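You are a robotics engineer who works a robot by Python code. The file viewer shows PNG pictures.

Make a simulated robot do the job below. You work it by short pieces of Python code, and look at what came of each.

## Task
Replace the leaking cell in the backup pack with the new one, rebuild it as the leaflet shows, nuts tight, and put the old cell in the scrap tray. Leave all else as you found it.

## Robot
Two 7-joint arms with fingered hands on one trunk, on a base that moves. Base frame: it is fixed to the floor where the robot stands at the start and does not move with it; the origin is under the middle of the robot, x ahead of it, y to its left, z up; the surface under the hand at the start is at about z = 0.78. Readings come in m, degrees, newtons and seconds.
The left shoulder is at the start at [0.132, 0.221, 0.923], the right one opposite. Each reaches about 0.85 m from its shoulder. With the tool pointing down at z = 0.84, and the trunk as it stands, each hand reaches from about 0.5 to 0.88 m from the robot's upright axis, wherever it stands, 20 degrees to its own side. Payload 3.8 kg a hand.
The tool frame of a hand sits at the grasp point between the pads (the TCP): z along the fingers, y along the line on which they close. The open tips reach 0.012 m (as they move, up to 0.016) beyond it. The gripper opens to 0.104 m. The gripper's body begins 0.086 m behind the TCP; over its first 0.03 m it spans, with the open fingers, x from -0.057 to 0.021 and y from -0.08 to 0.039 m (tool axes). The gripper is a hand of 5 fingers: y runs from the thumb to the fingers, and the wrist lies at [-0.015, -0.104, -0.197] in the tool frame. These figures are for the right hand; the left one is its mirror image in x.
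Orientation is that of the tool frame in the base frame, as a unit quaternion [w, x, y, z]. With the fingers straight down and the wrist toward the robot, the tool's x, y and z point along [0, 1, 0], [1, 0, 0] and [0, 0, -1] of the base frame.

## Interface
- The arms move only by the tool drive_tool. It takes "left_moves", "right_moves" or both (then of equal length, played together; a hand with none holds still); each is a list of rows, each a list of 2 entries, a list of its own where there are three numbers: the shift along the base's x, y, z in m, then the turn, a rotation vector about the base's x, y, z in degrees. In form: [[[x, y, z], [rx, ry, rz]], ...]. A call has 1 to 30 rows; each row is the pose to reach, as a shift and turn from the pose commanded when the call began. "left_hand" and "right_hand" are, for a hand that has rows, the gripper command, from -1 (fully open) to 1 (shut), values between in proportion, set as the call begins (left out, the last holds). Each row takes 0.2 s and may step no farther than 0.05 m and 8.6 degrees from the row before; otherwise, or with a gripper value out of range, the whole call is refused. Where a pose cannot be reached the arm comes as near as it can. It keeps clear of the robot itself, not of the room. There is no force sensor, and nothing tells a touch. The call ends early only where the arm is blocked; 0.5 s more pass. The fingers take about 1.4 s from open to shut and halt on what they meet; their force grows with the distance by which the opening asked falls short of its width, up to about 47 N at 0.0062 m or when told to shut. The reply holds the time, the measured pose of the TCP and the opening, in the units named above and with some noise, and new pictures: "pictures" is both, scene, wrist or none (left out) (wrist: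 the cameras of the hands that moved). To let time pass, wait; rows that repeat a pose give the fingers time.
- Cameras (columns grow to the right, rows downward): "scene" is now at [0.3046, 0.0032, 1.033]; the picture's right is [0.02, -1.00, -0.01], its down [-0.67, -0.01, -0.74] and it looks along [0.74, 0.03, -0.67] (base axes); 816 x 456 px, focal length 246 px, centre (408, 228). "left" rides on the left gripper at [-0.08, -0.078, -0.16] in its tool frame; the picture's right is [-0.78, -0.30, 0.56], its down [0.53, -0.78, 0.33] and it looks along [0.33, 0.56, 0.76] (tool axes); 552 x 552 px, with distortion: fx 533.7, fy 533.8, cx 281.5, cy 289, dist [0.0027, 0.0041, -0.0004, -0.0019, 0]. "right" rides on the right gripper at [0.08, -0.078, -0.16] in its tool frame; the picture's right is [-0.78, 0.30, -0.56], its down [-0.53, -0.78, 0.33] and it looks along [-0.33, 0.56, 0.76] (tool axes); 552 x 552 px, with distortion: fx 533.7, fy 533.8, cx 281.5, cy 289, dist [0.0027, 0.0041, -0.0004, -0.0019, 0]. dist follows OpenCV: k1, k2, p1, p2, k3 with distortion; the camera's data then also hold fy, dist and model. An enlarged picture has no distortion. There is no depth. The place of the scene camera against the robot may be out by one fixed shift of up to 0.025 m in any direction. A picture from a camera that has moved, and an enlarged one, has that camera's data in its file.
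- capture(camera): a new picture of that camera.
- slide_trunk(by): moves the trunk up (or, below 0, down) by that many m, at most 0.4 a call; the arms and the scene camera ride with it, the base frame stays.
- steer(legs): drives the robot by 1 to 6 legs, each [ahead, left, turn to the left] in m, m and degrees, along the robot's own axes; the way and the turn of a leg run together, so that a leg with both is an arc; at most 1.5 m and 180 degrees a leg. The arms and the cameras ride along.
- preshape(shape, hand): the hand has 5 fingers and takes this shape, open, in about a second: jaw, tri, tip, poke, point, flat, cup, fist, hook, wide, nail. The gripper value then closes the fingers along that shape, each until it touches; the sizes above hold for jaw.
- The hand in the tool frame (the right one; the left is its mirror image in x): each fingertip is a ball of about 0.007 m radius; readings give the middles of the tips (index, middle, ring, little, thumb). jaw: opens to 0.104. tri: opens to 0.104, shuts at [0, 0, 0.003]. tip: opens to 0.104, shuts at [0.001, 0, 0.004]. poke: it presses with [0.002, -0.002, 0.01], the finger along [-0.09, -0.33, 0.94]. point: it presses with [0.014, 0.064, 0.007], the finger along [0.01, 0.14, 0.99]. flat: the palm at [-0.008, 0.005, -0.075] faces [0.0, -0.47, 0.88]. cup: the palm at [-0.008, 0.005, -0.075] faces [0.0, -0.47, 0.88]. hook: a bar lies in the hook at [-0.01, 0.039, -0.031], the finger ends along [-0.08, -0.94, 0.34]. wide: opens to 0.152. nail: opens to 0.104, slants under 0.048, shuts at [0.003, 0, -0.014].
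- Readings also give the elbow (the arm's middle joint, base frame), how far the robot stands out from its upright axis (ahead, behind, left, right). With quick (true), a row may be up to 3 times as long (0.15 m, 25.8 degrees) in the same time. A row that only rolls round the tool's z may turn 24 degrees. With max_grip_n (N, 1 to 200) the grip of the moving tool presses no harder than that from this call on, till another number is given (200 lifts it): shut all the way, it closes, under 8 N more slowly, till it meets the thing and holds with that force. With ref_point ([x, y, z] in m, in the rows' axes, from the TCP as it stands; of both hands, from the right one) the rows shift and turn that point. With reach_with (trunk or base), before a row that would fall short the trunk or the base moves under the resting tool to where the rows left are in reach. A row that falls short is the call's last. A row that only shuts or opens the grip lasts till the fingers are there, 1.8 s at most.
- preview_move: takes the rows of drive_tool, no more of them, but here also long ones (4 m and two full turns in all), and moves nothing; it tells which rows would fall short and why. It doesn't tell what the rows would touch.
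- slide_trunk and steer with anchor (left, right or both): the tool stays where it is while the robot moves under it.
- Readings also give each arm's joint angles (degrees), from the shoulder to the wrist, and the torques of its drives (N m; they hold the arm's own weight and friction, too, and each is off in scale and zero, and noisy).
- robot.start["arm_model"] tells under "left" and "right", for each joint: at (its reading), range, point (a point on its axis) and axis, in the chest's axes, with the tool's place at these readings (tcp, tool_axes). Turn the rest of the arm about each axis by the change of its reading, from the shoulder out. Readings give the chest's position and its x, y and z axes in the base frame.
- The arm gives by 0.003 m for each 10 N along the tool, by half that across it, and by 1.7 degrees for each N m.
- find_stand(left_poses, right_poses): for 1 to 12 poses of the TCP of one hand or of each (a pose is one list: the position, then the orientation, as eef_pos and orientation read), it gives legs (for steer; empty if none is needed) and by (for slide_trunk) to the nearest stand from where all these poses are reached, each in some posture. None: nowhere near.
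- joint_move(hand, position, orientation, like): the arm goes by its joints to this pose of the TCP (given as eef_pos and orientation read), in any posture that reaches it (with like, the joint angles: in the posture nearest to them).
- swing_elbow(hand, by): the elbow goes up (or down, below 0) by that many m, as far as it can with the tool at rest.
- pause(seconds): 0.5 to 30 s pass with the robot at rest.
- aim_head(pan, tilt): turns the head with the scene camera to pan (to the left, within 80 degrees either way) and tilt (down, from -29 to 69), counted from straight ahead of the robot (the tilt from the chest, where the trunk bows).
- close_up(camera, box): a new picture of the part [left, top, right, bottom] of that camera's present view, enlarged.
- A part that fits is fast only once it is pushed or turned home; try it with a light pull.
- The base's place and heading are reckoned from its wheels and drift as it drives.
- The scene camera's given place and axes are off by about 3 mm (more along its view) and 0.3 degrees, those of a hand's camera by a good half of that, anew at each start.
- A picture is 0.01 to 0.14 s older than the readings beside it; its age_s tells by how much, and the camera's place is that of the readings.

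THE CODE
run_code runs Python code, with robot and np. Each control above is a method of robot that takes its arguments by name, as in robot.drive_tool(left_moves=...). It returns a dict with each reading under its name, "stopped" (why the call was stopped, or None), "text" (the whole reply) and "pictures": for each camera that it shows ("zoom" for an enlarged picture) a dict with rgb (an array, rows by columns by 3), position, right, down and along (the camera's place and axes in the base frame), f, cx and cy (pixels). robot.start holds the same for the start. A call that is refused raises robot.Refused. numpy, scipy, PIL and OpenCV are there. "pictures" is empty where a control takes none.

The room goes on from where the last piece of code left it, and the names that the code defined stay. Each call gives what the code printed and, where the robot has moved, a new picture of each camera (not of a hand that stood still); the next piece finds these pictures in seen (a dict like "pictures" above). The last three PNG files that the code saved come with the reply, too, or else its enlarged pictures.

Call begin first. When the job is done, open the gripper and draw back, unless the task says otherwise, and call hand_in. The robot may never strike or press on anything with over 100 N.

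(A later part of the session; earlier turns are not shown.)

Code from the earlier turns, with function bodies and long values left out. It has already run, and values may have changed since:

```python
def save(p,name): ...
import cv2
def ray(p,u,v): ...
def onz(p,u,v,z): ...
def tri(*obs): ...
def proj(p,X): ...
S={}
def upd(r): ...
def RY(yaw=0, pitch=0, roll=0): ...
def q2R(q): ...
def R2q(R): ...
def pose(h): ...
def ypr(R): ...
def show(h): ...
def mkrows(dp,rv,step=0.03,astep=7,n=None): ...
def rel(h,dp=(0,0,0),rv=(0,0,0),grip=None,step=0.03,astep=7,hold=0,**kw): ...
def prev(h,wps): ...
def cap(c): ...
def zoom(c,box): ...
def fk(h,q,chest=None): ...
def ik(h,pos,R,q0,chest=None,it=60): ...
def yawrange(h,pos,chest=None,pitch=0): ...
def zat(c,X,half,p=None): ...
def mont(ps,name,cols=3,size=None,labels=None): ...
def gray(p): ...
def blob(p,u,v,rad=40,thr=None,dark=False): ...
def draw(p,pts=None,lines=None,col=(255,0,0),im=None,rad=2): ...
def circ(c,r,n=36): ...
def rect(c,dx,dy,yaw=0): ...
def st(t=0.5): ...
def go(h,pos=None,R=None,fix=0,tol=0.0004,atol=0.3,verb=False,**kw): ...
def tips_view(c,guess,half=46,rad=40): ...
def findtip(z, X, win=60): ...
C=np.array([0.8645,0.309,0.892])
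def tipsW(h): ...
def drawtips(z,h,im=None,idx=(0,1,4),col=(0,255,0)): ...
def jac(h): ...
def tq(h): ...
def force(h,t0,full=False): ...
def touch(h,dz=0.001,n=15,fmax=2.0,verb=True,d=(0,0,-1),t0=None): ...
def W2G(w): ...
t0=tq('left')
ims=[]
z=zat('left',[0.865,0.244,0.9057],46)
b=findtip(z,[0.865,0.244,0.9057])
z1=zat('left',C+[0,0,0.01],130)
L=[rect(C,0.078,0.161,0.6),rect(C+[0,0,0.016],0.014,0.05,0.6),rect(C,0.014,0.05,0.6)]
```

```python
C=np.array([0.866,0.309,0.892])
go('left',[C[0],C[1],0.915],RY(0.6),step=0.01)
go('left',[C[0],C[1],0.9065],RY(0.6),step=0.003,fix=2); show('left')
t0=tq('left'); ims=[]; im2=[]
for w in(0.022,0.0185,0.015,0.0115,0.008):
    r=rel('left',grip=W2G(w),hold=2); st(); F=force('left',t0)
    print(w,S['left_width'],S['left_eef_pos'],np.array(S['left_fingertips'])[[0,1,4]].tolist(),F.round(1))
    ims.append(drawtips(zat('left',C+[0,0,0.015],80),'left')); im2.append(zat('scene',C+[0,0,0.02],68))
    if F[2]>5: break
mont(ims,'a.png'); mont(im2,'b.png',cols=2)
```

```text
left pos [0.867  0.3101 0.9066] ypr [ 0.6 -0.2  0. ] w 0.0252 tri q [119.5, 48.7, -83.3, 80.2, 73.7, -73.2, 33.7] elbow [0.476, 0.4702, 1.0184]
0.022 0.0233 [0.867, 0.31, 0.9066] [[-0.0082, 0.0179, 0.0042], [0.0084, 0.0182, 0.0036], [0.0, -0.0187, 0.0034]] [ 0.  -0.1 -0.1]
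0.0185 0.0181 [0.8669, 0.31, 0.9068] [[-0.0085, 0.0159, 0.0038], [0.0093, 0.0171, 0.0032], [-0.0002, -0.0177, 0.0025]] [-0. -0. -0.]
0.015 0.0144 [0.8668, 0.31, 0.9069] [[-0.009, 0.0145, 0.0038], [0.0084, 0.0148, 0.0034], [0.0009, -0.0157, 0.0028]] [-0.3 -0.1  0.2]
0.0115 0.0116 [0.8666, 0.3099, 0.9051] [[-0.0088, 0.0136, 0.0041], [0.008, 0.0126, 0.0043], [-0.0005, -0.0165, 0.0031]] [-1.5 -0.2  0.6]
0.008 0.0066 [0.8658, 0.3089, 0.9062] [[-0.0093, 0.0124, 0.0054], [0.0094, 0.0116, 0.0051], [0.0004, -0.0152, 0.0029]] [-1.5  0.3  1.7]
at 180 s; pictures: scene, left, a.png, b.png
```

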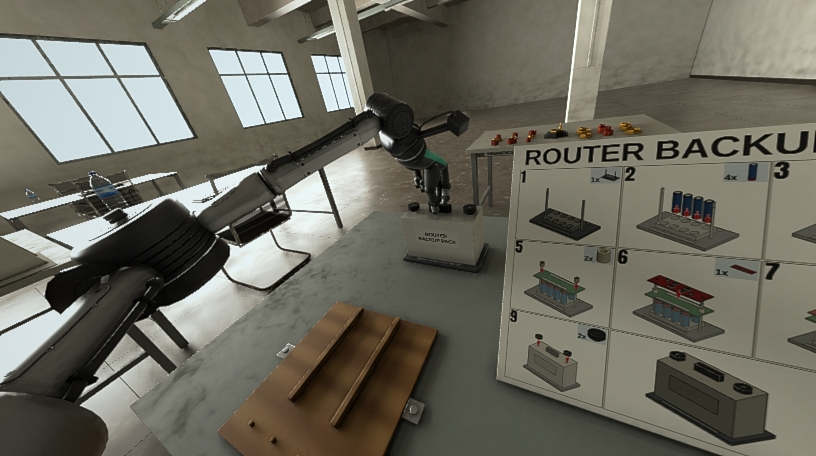

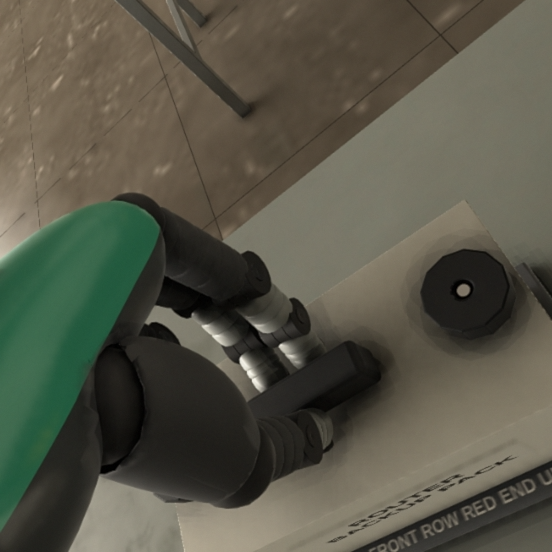

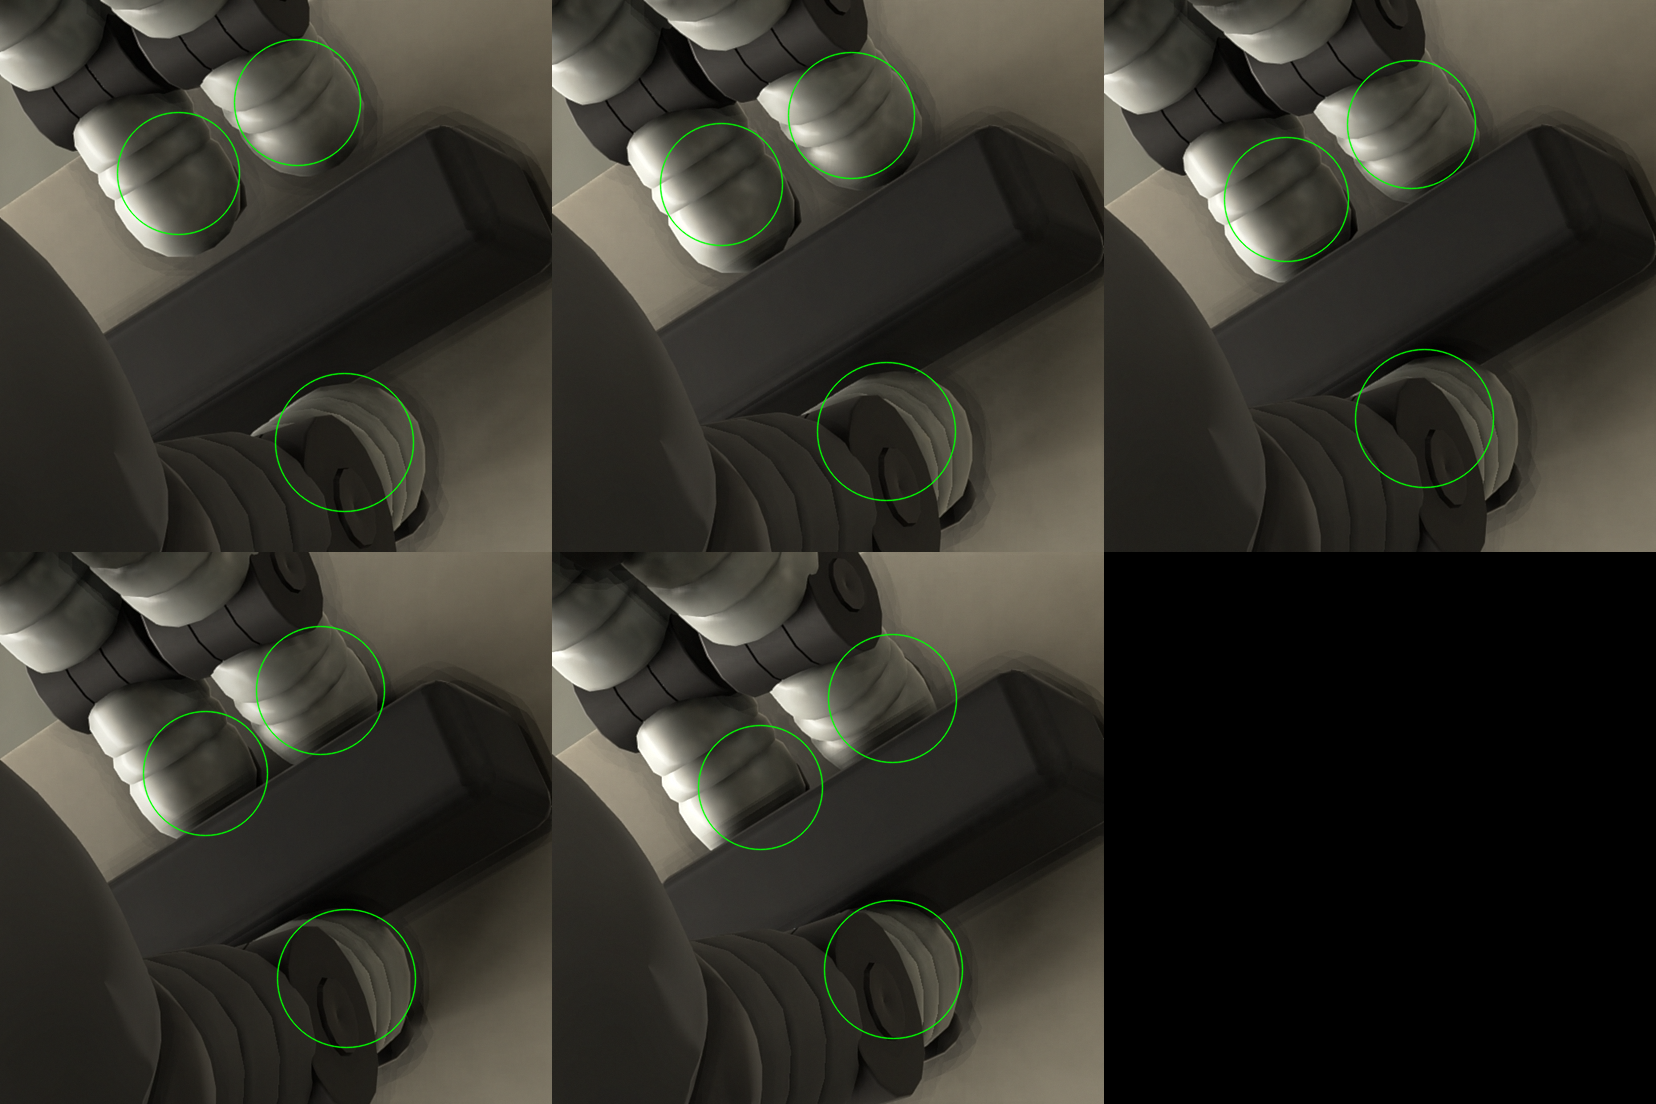

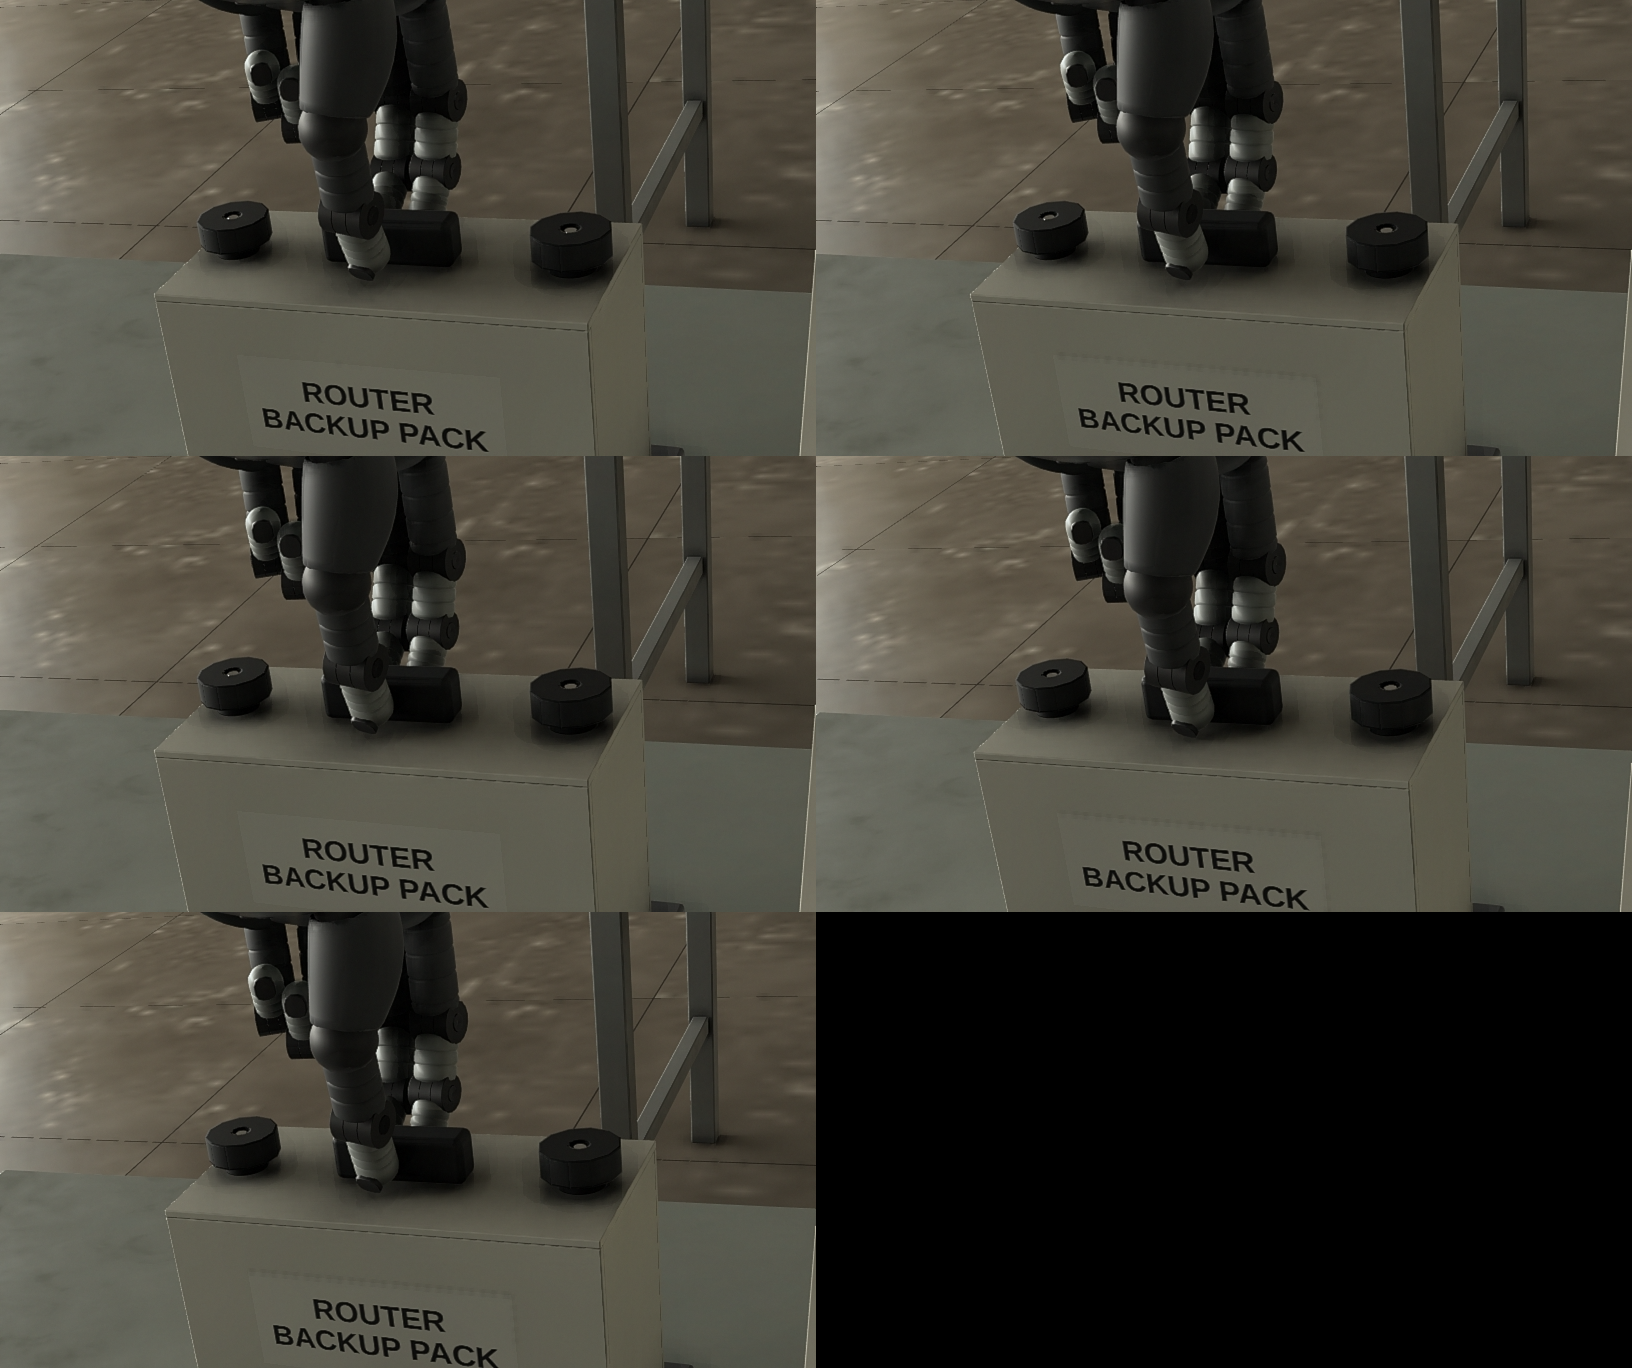

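```python
print(S['left_fingertips'])
for i in range(6):
    rel('left',[0,0,0.002],hold=1); print(S['left_eef_pos'],S['left_width'],np.array(S['left_fingertips'])[[0,1,4]].tolist(),force('left',t0).round(1))
st(1.0)
z1=drawtips(zat('left',C+[0,0,0.025],110),'left'); z2=zat('scene',C+[0,0,-0.045],90)
mont([z1,z2],'a.png')
```

```text
[[-0.0093, 0.0124, 0.0054], [0.0094, 0.0116, 0.0051], [0.0246, -0.0071, -0.0557], [0.0369, -0.0079, -0.0619], [0.0004, -0.0152, 0.0029]]
[0.8659, 0.3086, 0.9106] 0.0067 [[-0.0093, 0.0124, 0.0054], [0.0094, 0.0116, 0.0051], [0.0004, -0.0152, 0.0029]] [-0.6  0.6  3. ]
[0.8651, 0.3102, 0.9122] 0.0067 [[-0.0093, 0.0124, 0.0054], [0.0094, 0.0116, 0.0051], [0.0004, -0.0152, 0.0029]] [-1.   0.   2.6]
[0.8647, 0.3102, 0.9149] 0.0069 [[-0.0093, 0.0124, 0.0054], [0.0094, 0.0116, 0.0051], [0.0004, -0.0152, 0.0029]] [-0.5  0.7  3.6]
[0.8637, 0.3086, 0.9188] 0.0071 [[-0.0099, 0.0113, 0.004], [0.0094, 0.0116, 0.0051], [-0.0002, -0.0133, 0.0034]] [-0.8  0.8  7.1]
[0.8655, 0.3073, 0.9194] 0.0069 [[-0.0088, 0.0114, 0.0047], [0.0084, 0.0107, 0.0048], [-0.0002, -0.0133, 0.0034]] [-1.1  0.4  4.7]
[0.8647, 0.3084, 0.9193] 0.0068 [[-0.0088, 0.0114, 0.0047], [0.0084, 0.0107, 0.0048], [-0.0001, -0.0118, 0.0032]] [-1.3 -0.2  3.3]
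at 185 s; pictures: scene, left, a.png
```

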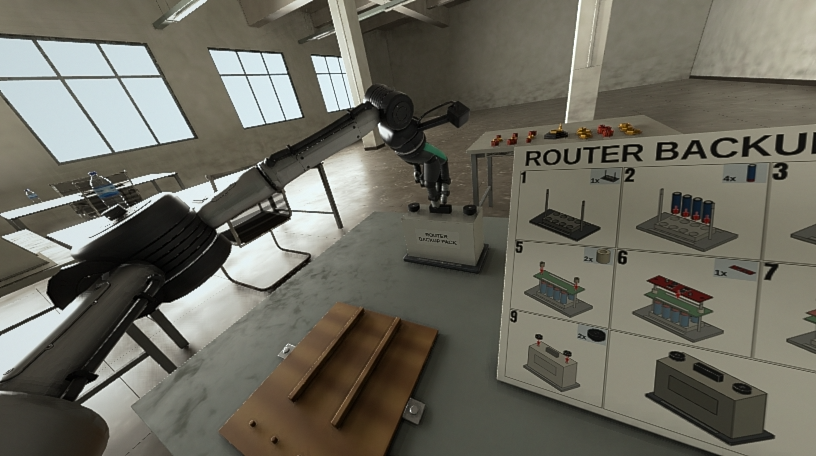

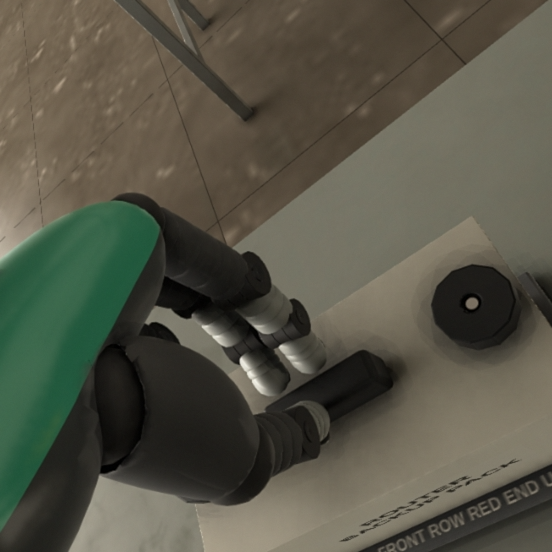

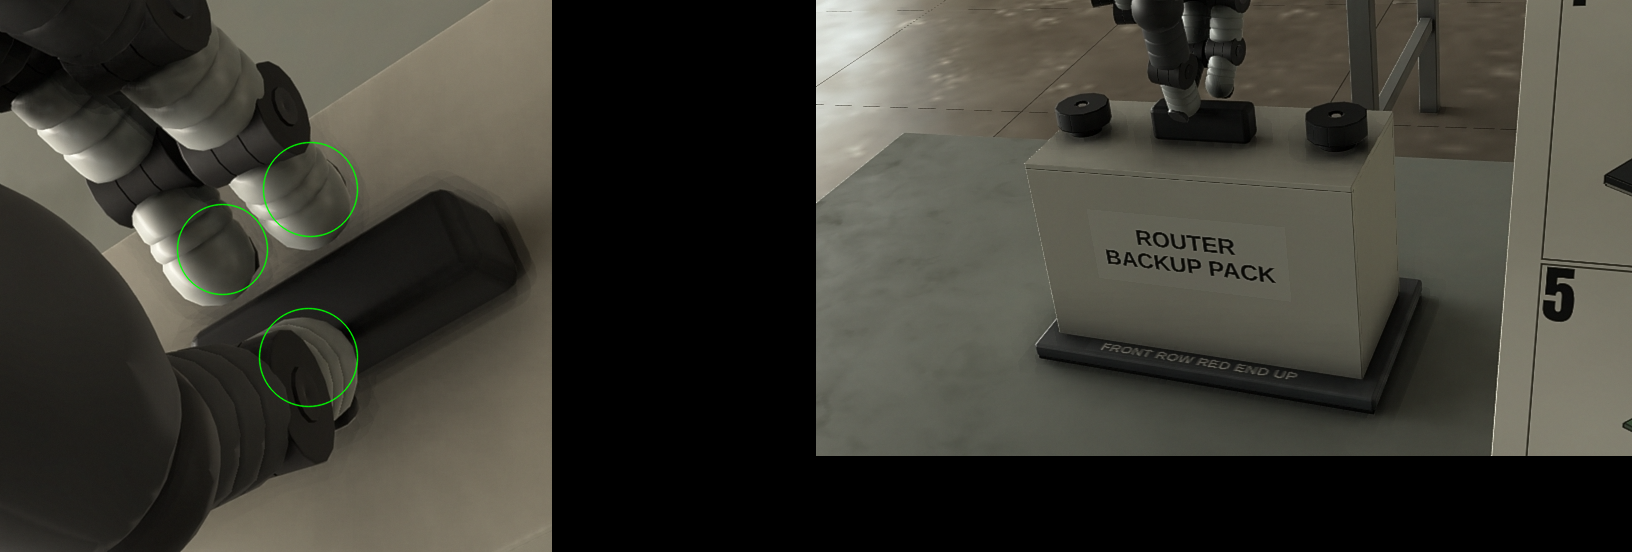

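```python
LOG=[]
def upd(r):
    for k,v in r.items():
        if k not in('pictures','text'): S[k]=v
    if 'left_joint angles' in r: LOG.append(dict(S,tag=dict(TAG)))
    if r.get('stopped'): print('STOPPED:',r['stopped'])
    return r
TAG={'left':'?','right':'free'}
print(t0,tq('left'))
for i in range(4):
    rel('left',[0,0,0.003],hold=1); print(S['left_eef_pos'],S['left_width'],np.array(S['left_fingertips'])[[0,1,4]].tolist(),force('left',t0).round(1),tq('left'),S['chest position'])
for i in range(2):
    rel('left',[0,0,-0.002],hold=1); print(S['left_eef_pos'],S['left_width'],force('left',t0).round(1),tq('left'),S['chest position'])
```

```text
[16.25 -1.03  8.01  0.1  -0.41  0.65 -0.22] [14.45 -0.44  6.58 -0.06 -0.42  0.53 -0.25]
[0.865, 0.309, 0.9224] 0.0067 [[-0.0088, 0.0114, 0.0047], [0.0084, 0.0107, 0.0048], [-0.0001, -0.0118, 0.0032]] [-0.5  0.1  0.1] [16.3  -1.15  8.   -0.18 -0.39  0.74 -0.26] [0.228, 0.051, 0.996]
[0.8654, 0.3084, 0.9245] 0.0067 [[-0.0088, 0.0114, 0.0047], [0.0084, 0.0107, 0.0048], [-0.0001, -0.0118, 0.0032]] [ 0.3 -0.1 -0.1] [16.56 -1.21  7.93 -0.15 -0.36  0.6  -0.26] [0.2279, 0.051, 0.9961]
[0.8662, 0.3097, 0.9284] 0.0067 [[-0.0088, 0.0114, 0.0047], [0.0084, 0.0107, 0.0048], [-0.0001, -0.0118, 0.0032]] [ 0.3 -0.1 -0.2] [16.69 -1.01  7.91 -0.05 -0.38  0.62 -0.24] [0.228, 0.051, 0.9961]
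[0.8665, 0.3101, 0.9305] 0.0067 [[-0.0088, 0.0114, 0.0047], [0.0084, 0.0107, 0.0048], [-0.0001, -0.0118, 0.0032]] [ 0.3 -0.1 -0.1] [16.62 -1.25  7.91 -0.02 -0.39  0.6  -0.24] [0.228, 0.051, 0.9961]
[0.8658, 0.3097, 0.9293] 0.0067 [-0.6  0.1  0.3] [16.17 -0.36  7.79  0.28 -0.45  0.74 -0.2 ] [0.228, 0.051, 0.996]
[0.8653, 0.3103, 0.9271] 0.0067 [-0.6 -0.1  0.6] [15.85 -0.55  7.81 -0.23 -0.41  0.69 -0.24] [0.2287, 0.0507, 0.995]
at 189 s; pictures: scene, left
```

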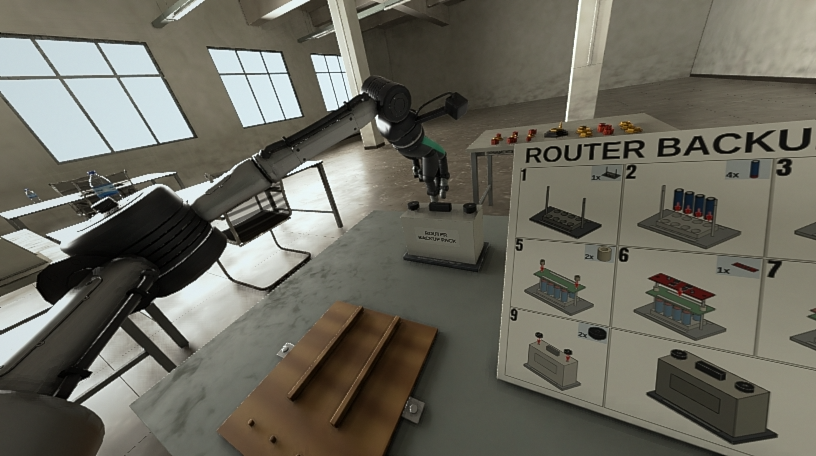

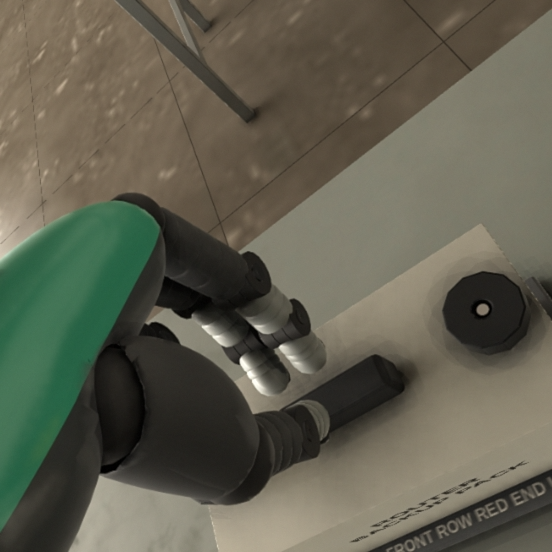

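```python
TAG['left']='free'
rel('left',[0,0,0.05],grip=0)
go('left',[0.70,0.32,1.03],RY(-52)); show('left')
upd(robot.aim_head(pan=38,tilt=-10))
ims=[]
for sh,ws in(('jaw',(0.078,0.028,0.014)),('tri',(0.028,0.014)),('tip',(0.028,0.014)),('nail',(0.028,0.014))):
    upd(robot.preshape(shape=sh,hand='left'))
    for w in ws:
        rel('left',grip=W2G(w),hold=2); st()
        z=zat('scene',pose('left')[0]+[0,0,0.03],85); im=np.asarray(z['rgb'])[:,150:666].astype(float); im=(255*(im/255)**0.7).astype(np.uint8).copy()
        cv2.putText(im,f'{sh} {w}',(5,25),0,0.8,(255,0,0),2); ims.append(im)
mont(ims,'a.png',cols=3)
```

```text
left pos [0.701  0.321  1.0313] ypr [-51.8   0.1   0.1] w 0.0489 tri q [124.3, 64.9, -66.1, 92.0, 110.8, -90.6, -16.4] elbow [0.4085, 0.5252, 1.0328]
at 217 s; pictures: scene, left, a.png
```

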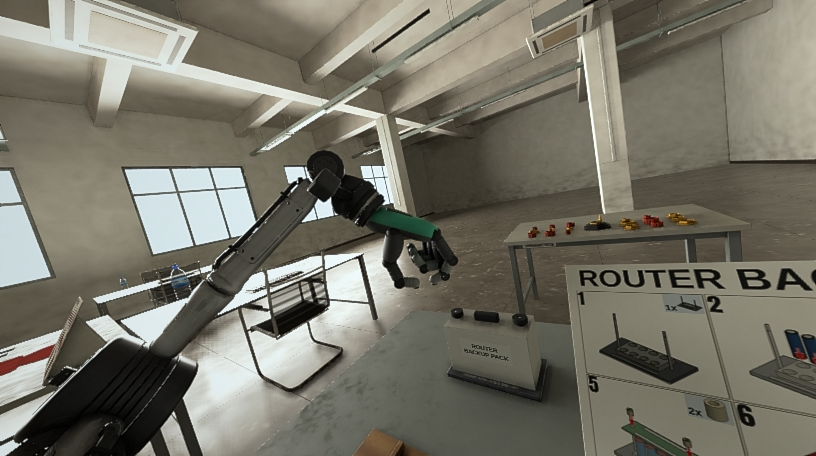

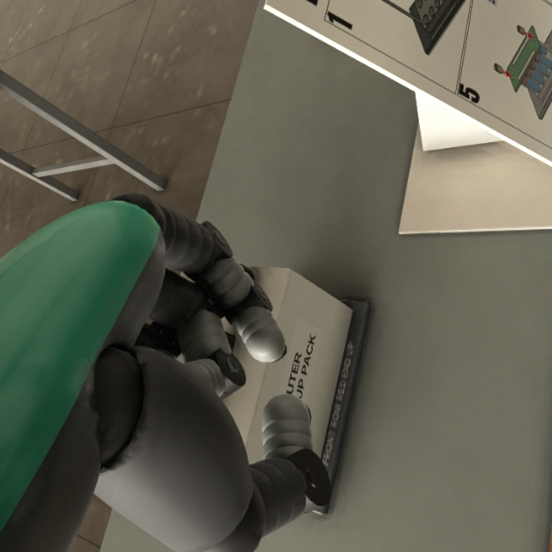

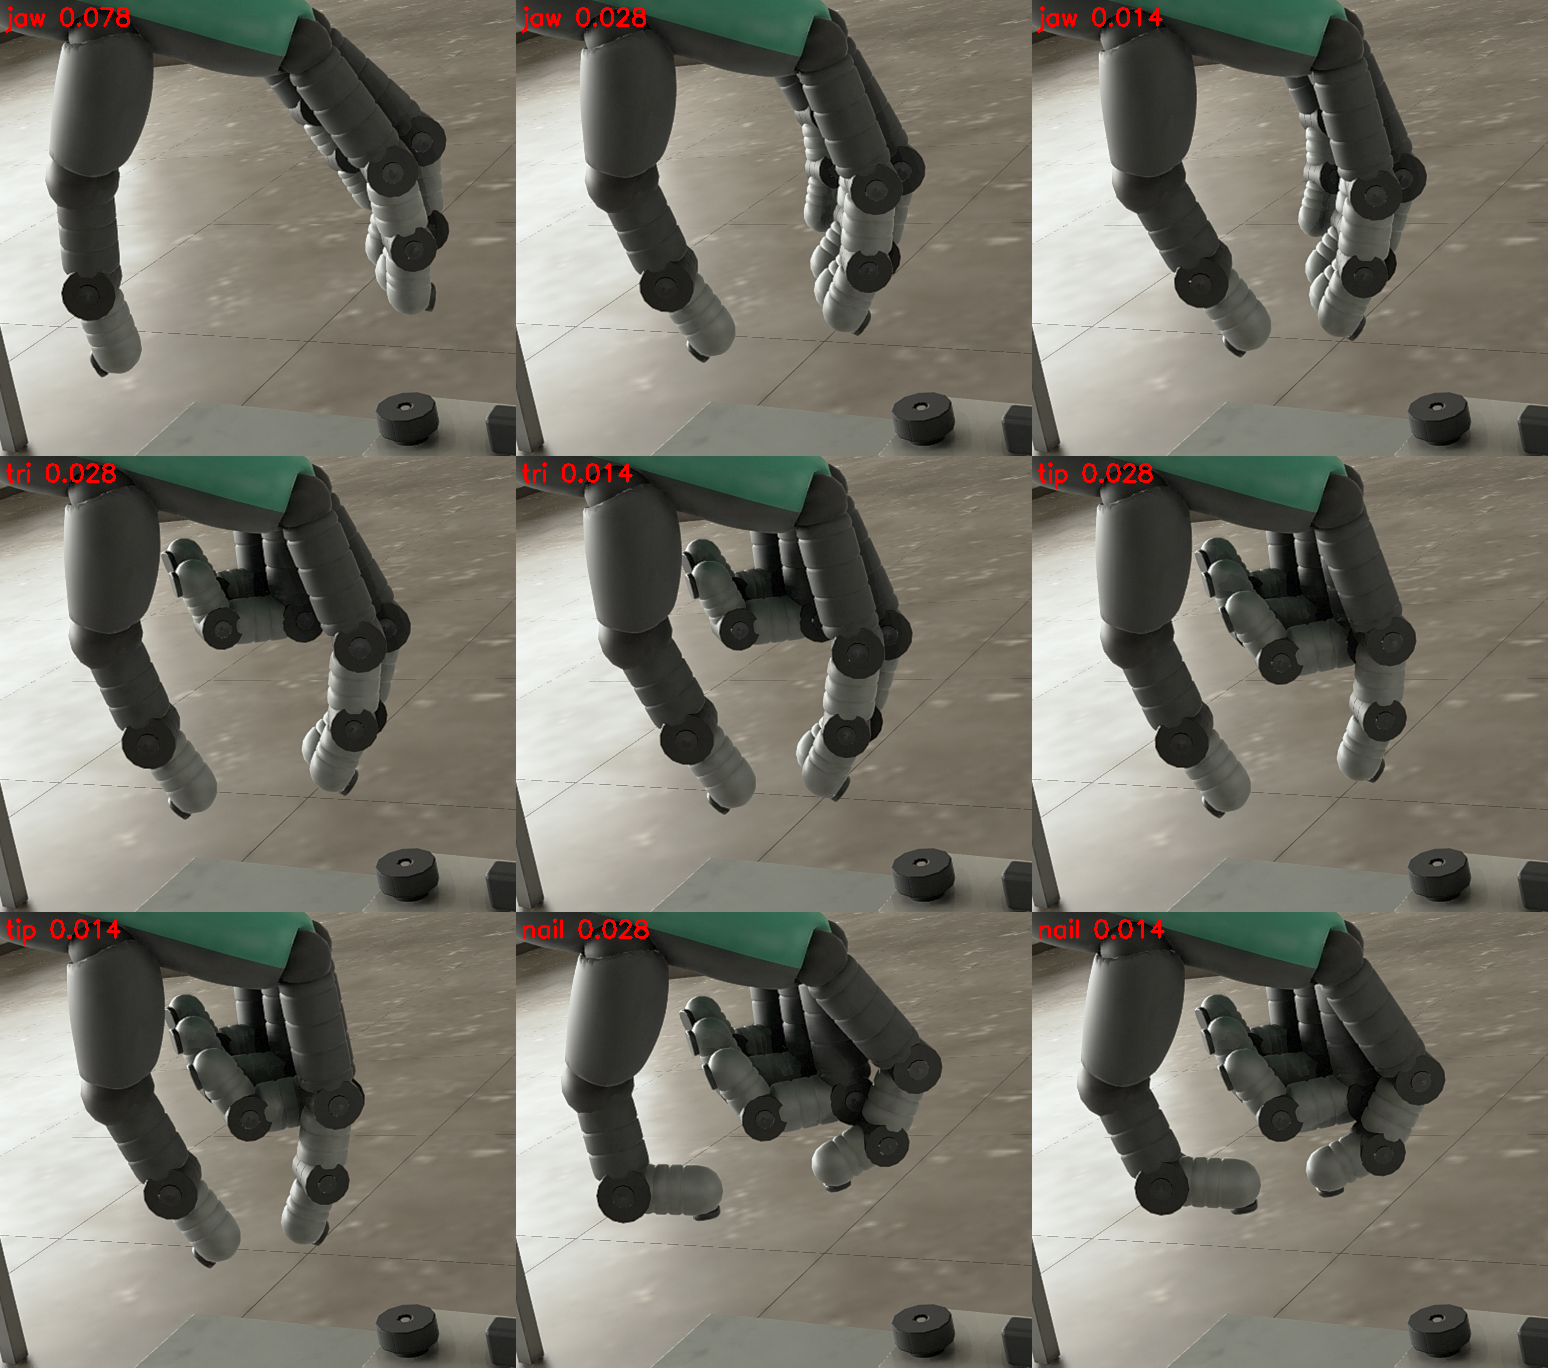

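```python
upd(robot.preshape(shape='jaw',hand='left')); rel('left',grip=-1,hold=2)
upd(robot.aim_head(pan=30,tilt=10))
go('left',[0.82,0.32,1.0],RY(0.6))
p=cap('left'); T=[]
for X in ([0.8645,0.374,0.9057],[0.866,0.244,0.9057]):
    z=zat('left',X,46,p); b=findtip(z,X); T.append(onz(z,b[0],b[1],0.9057)); print(T[-1])
C=np.array([(T[0][0]+T[1][0])/2,(T[0][1]+T[1][1])/2,0.892]); yaw=np.degrees(np.arctan2(T[1][0]-T[0][0],T[0][1]-T[1][1])); print(C,yaw)
assert abs(C[0]-0.865)<0.005 and abs(yaw)<3
go('left',[C[0],C[1]-0.003,0.93],RY(yaw),fix=1)
t0=tq('left'); TAG['left']='?'
for i in range(4):
    rel('left',[0,0,-0.015],step=0.005); F=force('left',t0); print(S['left_eef_pos'],F.round(1))
    if F[2]>3: break
st(); show('left')
```

```text
[0.8652 0.3715 0.9057]
[0.8669 0.2411 0.9057]
[0.8661 0.3063 0.892 ] 0.7350212537111827
[0.8667, 0.3044, 0.9148] [ 0.2 -0.1 -0.4]
[0.8671, 0.3031, 0.9016] [-0.4 -0.1  0.3]
[0.868, 0.3047, 0.8846] [-0.2  0.  -0.3]
[0.8678, 0.3043, 0.8691] [-0.3 -0.1  0.1]
left pos [0.8678 0.3043 0.8691] ypr [ 1.  -0.2 -0.2] w 0.0973 jaw q [115.9, 49.4, -84.2, 82.3, 71.2, -69.9, 36.5] elbow [0.4789, 0.4694, 1.008]
at 237 s; pictures: scene, left, 373_zoom.png, 374_zoom.png
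```

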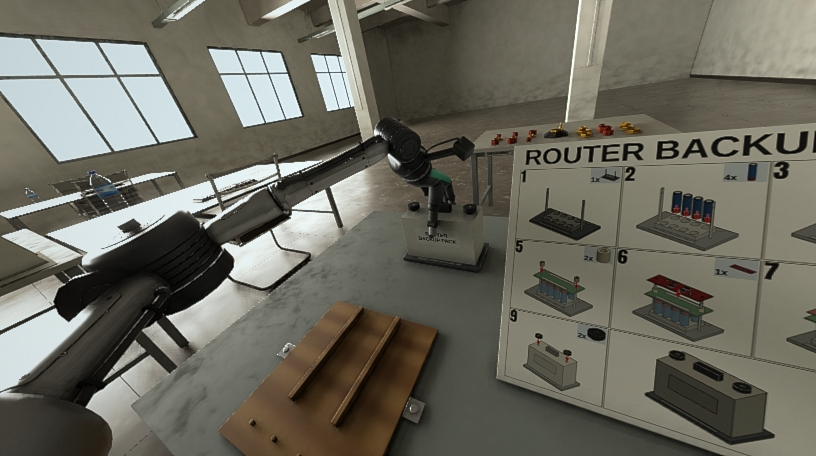

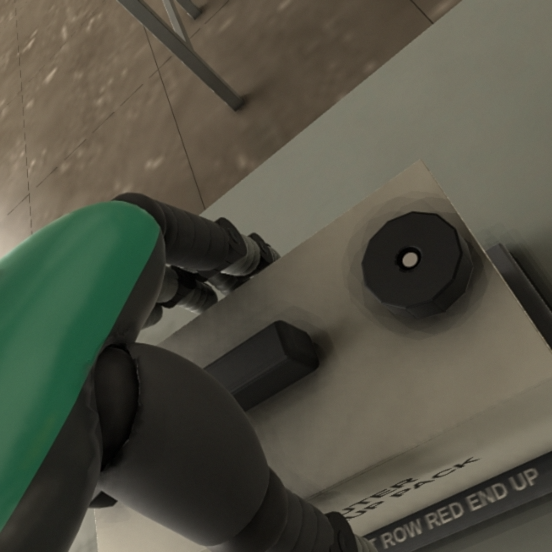

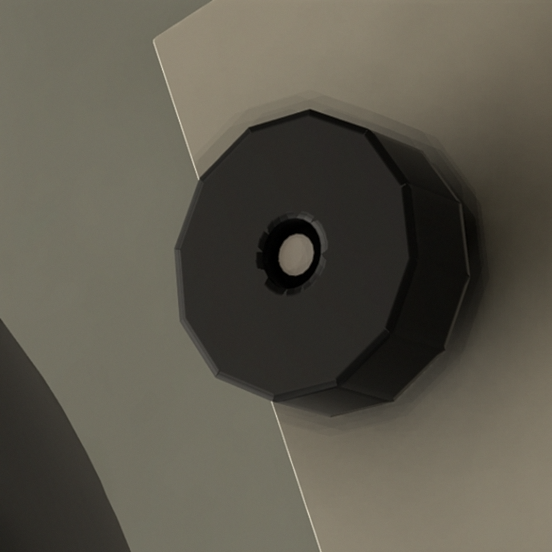

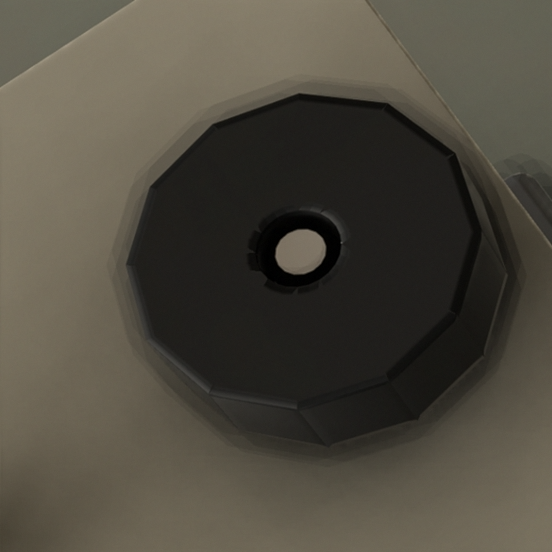

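```python
print(S['left_fingertips'])
t0=tq('left')
for w in(0.086,0.080,0.076,0.072,0.066):
    r=rel('left',grip=W2G(w),hold=2,max_grip_n=20); st(); F=force('left',t0)
    print(w,S['left_width'],S['left_eef_pos'],S['left_fingertips'],F.round(1))
    if np.linalg.norm(F)>8: break
```

```text
[[-0.0057, 0.0575, 0.0034], [0.0108, 0.0585, 0.0047], [0.0274, 0.0598, 0.0006], [0.0426, 0.0563, -0.0193], [0.0001, -0.0589, 0.0009]]
0.086 0.0831 [0.8678, 0.3043, 0.869] [[-0.0059, 0.0502, 0.0038], [0.0107, 0.0502, 0.004], [0.0271, 0.0512, -0.0003], [0.0415, 0.0493, -0.0148], [-0.0001, -0.0502, 0.0017]] [-0.3  0.  -0.1]
0.08 0.0788 [0.867, 0.3033, 0.869] [[-0.0064, 0.0473, 0.004], [0.0113, 0.0463, 0.0046], [0.0276, 0.0475, 0.0008], [0.0432, 0.048, -0.0152], [-0.0003, -0.0492, 0.0016]] [-0.7  0.1 -0.4]
0.076 0.0758 [0.868, 0.3052, 0.871] [[-0.0063, 0.0444, 0.0035], [0.0109, 0.0452, 0.0041], [0.0272, 0.045, -0.0002], [0.0422, 0.0464, -0.0136], [-0.0004, -0.048, 0.0031]] [-1.3 -0.1 -0.4]
0.072 0.0739 [0.8674, 0.3055, 0.8713] [[-0.0062, 0.0432, 0.0039], [0.0119, 0.0435, 0.0043], [0.0266, 0.0444, -0.0004], [0.0421, 0.0451, -0.0134], [0.0002, -0.0472, 0.0032]] [-0.2  0.5  2.5]
0.066 0.0664 [0.8671, 0.3047, 0.8726] [[-0.0071, 0.0388, 0.0035], [0.0112, 0.0393, 0.0049], [0.0265, 0.0383, 0.0007], [0.0407, 0.0399, -0.0118], [-0.001, -0.0449, 0.0027]] [-1.6  1.1  5.3]
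at 247 s; pictures: scene, left
```

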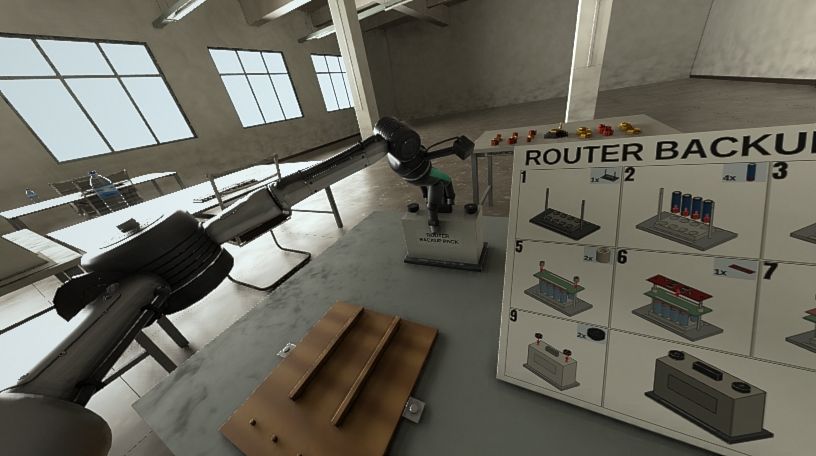

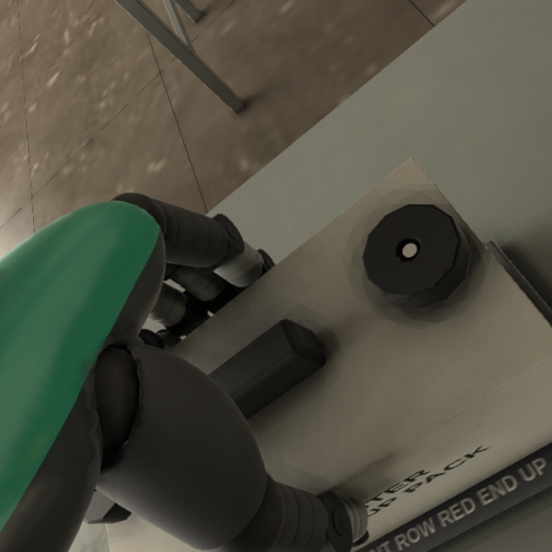

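```python
tw=tipsW('left')
z1=drawtips(zat('left',tw[0]+[0,0.01,0.02],80),'left',idx=(0,1,2)); z3=drawtips(zat('left',tw[4]+[0,0,0.0],70),'left'); z2=zat('scene',C+[0,0,-0.03],80)
for i in range(4):
    rel('left',[0,0,0.002],hold=1); print(S['left_eef_pos'],S['left_width'],np.array(S['left_fingertips'])[[0,1,4]].tolist(),force('left',t0).round(1))
st(1.0); print(force('left',t0).round(1))
z4=zat('scene',C+[0,0,-0.03],80)
mont([z1,z3],'a.png'); mont([z2,z4],'b.png')
```

```text
[0.8664, 0.3047, 0.8711] 0.0663 [[-0.0071, 0.0388, 0.0035], [0.0111, 0.0381, 0.0041], [-0.0015, -0.0457, 0.0032]] [-1.7 -0.1  0.1]
[0.8657, 0.3038, 0.8759] 0.0674 [[-0.0057, 0.0393, 0.0039], [0.0109, 0.0381, 0.0034], [-0.0007, -0.0467, 0.0009]] [-3.9  0.7  5.3]
[0.8658, 0.3048, 0.8777] 0.0667 [[-0.0057, 0.0393, 0.0039], [0.0117, 0.0376, 0.0039], [-0.0017, -0.0458, 0.003]] [-0.7  0.5  3.9]
[0.8671, 0.3045, 0.88] 0.0701 [[-0.0057, 0.0393, 0.0039], [0.0112, 0.0378, 0.004], [0.0001, -0.047, 0.0039]] [-1.1  0.6  4. ]
[-1.5  0.2  3.3]
at 253 s; pictures: scene, left, a.png, b.png
```

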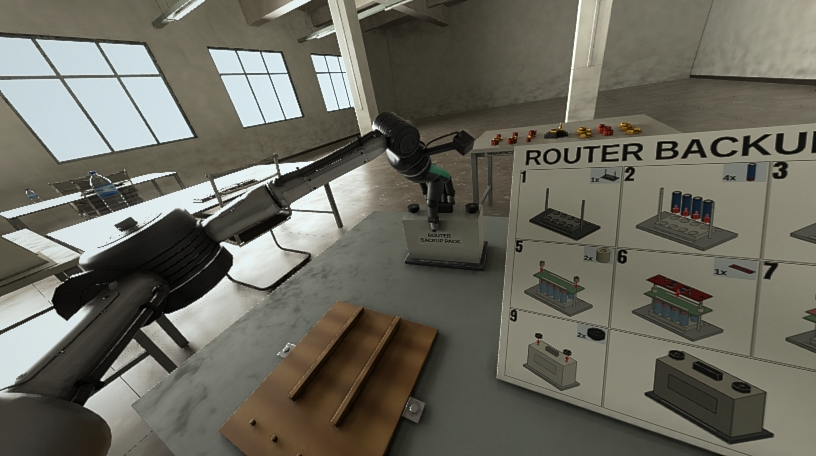

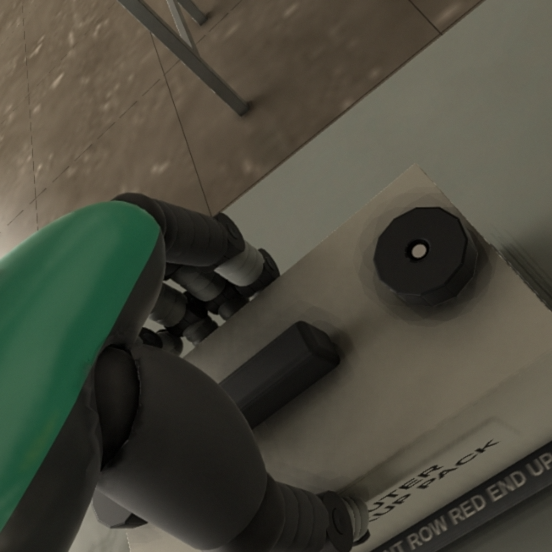

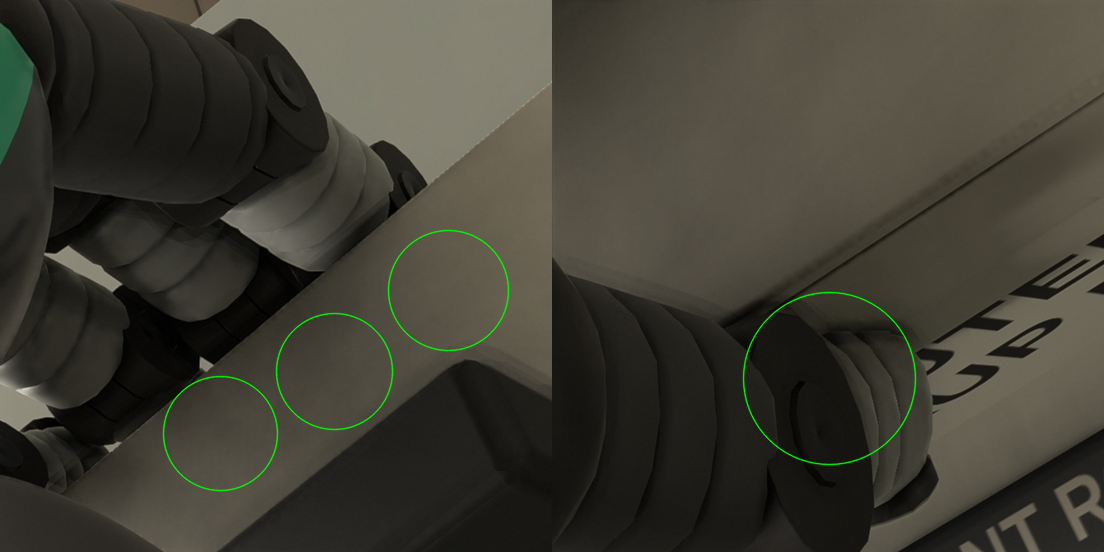

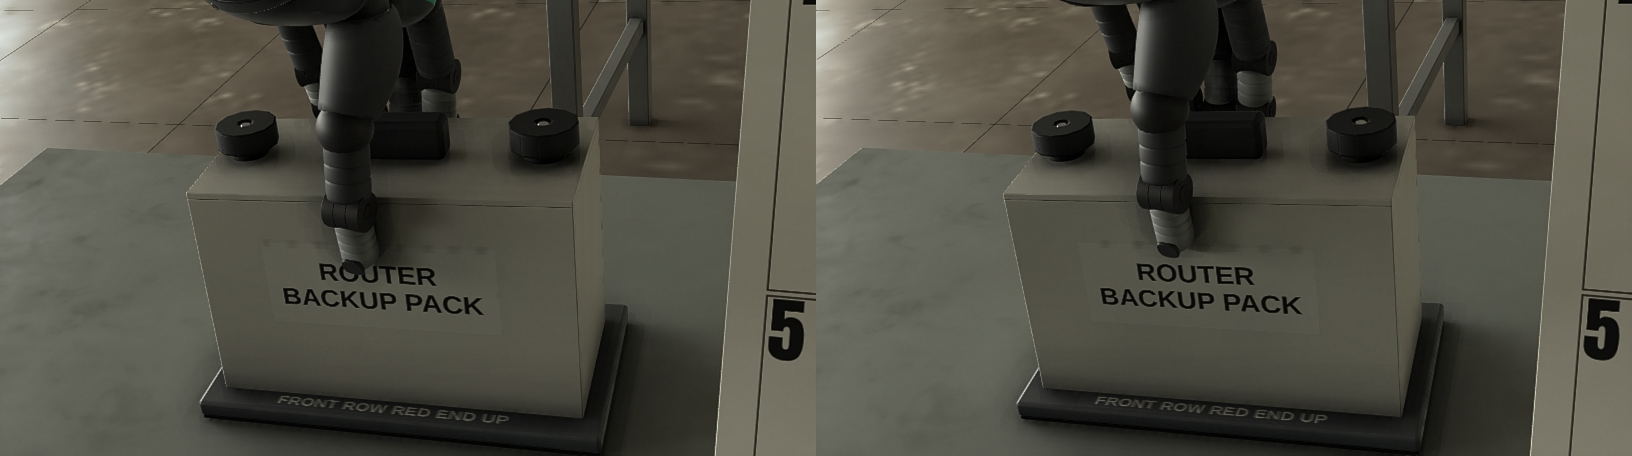

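```python
rel('left',grip=-1,hold=3,max_grip_n=200); rel('left',[0,0,0.07],step=0.01); st(); TAG['left']='free'
go('left',[0.82,0.32,1.0],RY(0.6))
def packpose(guess,zt=0.9057,cam='left'):
    p=cap(cam); T=[]
    for X in guess:
        z=zat(cam,X,46,p); b=findtip(z,X,win=110); T.append(onz(z,b[0],b[1],zt))
    c=(T[0]+T[1])/2; yaw=np.degrees(np.arctan2(T[1][0]-T[0][0],T[0][1]-T[1][1]))
    print('tips',T,'len',np.linalg.norm(T[0]-T[1]).round(4),'c',c,'yaw',round(yaw,2)); return T,c,yaw
T,c,yaw=packpose(T); C[:2]=c[:2]
upd(robot.preshape(shape='tri',hand='left')); rel('left',grip=W2G(0.02),hold=2)
go('left',[0.74,0.36,0.90],RY(0)); go('left',[0.73,0.36,0.802],RY(0),step=0.015); t0=tq('left'); TAG['left']='?'
touch('left',n=16,fmax=3.5)
for i in range(4):
    rel('left',[0,0.002,0],hold=1); print('drag',S['left_eef_pos'],force('left',t0).round(1),np.array(S['left_fingertips'])[[0,1,4]].tolist())
rel('left',[0,0,0.02],step=0.01); st(); TAG['left']='free'
```

```text
tips [array([0.8566, 0.3684, 0.9057]), array([0.8727, 0.2387, 0.9057])] len 0.1307 c [0.8647 0.3035 0.9057] yaw 7.1
   [0.7283 0.3605 0.8035] [-0.4  0.1  0.5]
   [0.7294 0.3595 0.8012] [-0.2  0.   0.1]
   [0.7287 0.3608 0.8005] [-0.4  0.2  0.2]
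   [0.728  0.3611 0.7992] [-0.9  0.1  0.9]
   [0.7279 0.3608 0.7978] [-0.7  0.1  0.5]
   [0.7282 0.3607 0.7973] [-0.9  0.1  0.7]
   [0.7292 0.3615 0.7958] [-0.9  0.1  0.9]
   [0.7293 0.3595 0.7946] [ 0.3 -0.2 -0.5]
   [0.7287 0.3602 0.7927] [ 0.2  0.1 -0.1]
   [0.7291 0.3603 0.7923] [-0.4  0.1  0.4]
   [0.7296 0.3598 0.7942] [-0.1 -0.   0.5]
   [0.7294 0.3615 0.7923] [0.5 0.1 2.3]
   [0.7296 0.3605 0.7911] [ 0.6 -0.1  0.8]
   [0.7287 0.3599 0.792 ] [0.2 0.4 4.8]
drag [0.729, 0.362, 0.7918] [-0.7 -0.2  5.8] [[-0.0087, 0.018, 0.0046], [0.0094, 0.0164, 0.0028], [0.0001, -0.0182, 0.0026]]
drag [0.7299, 0.3622, 0.7932] [ 1.2 -2.2  4.3] [[-0.0089, 0.0166, 0.004], [0.0094, 0.0164, 0.0028], [-0.0012, -0.0177, 0.0028]]
drag [0.7295, 0.3657, 0.7902] [-1.2 -1.8  4.6] [[-0.0077, 0.0169, 0.0025], [0.0094, 0.0164, 0.0028], [-0.0011, -0.0175, 0.002]]
drag [0.7306, 0.3657, 0.791] [-0.5 -1.6  4.1] [[-0.0083, 0.0171, 0.0044], [0.0094, 0.0164, 0.0028], [0.001, -0.0172, 0.0027]]
at 288 s; pictures: scene, left, 416_zoom.png, 417_zoom.png
```

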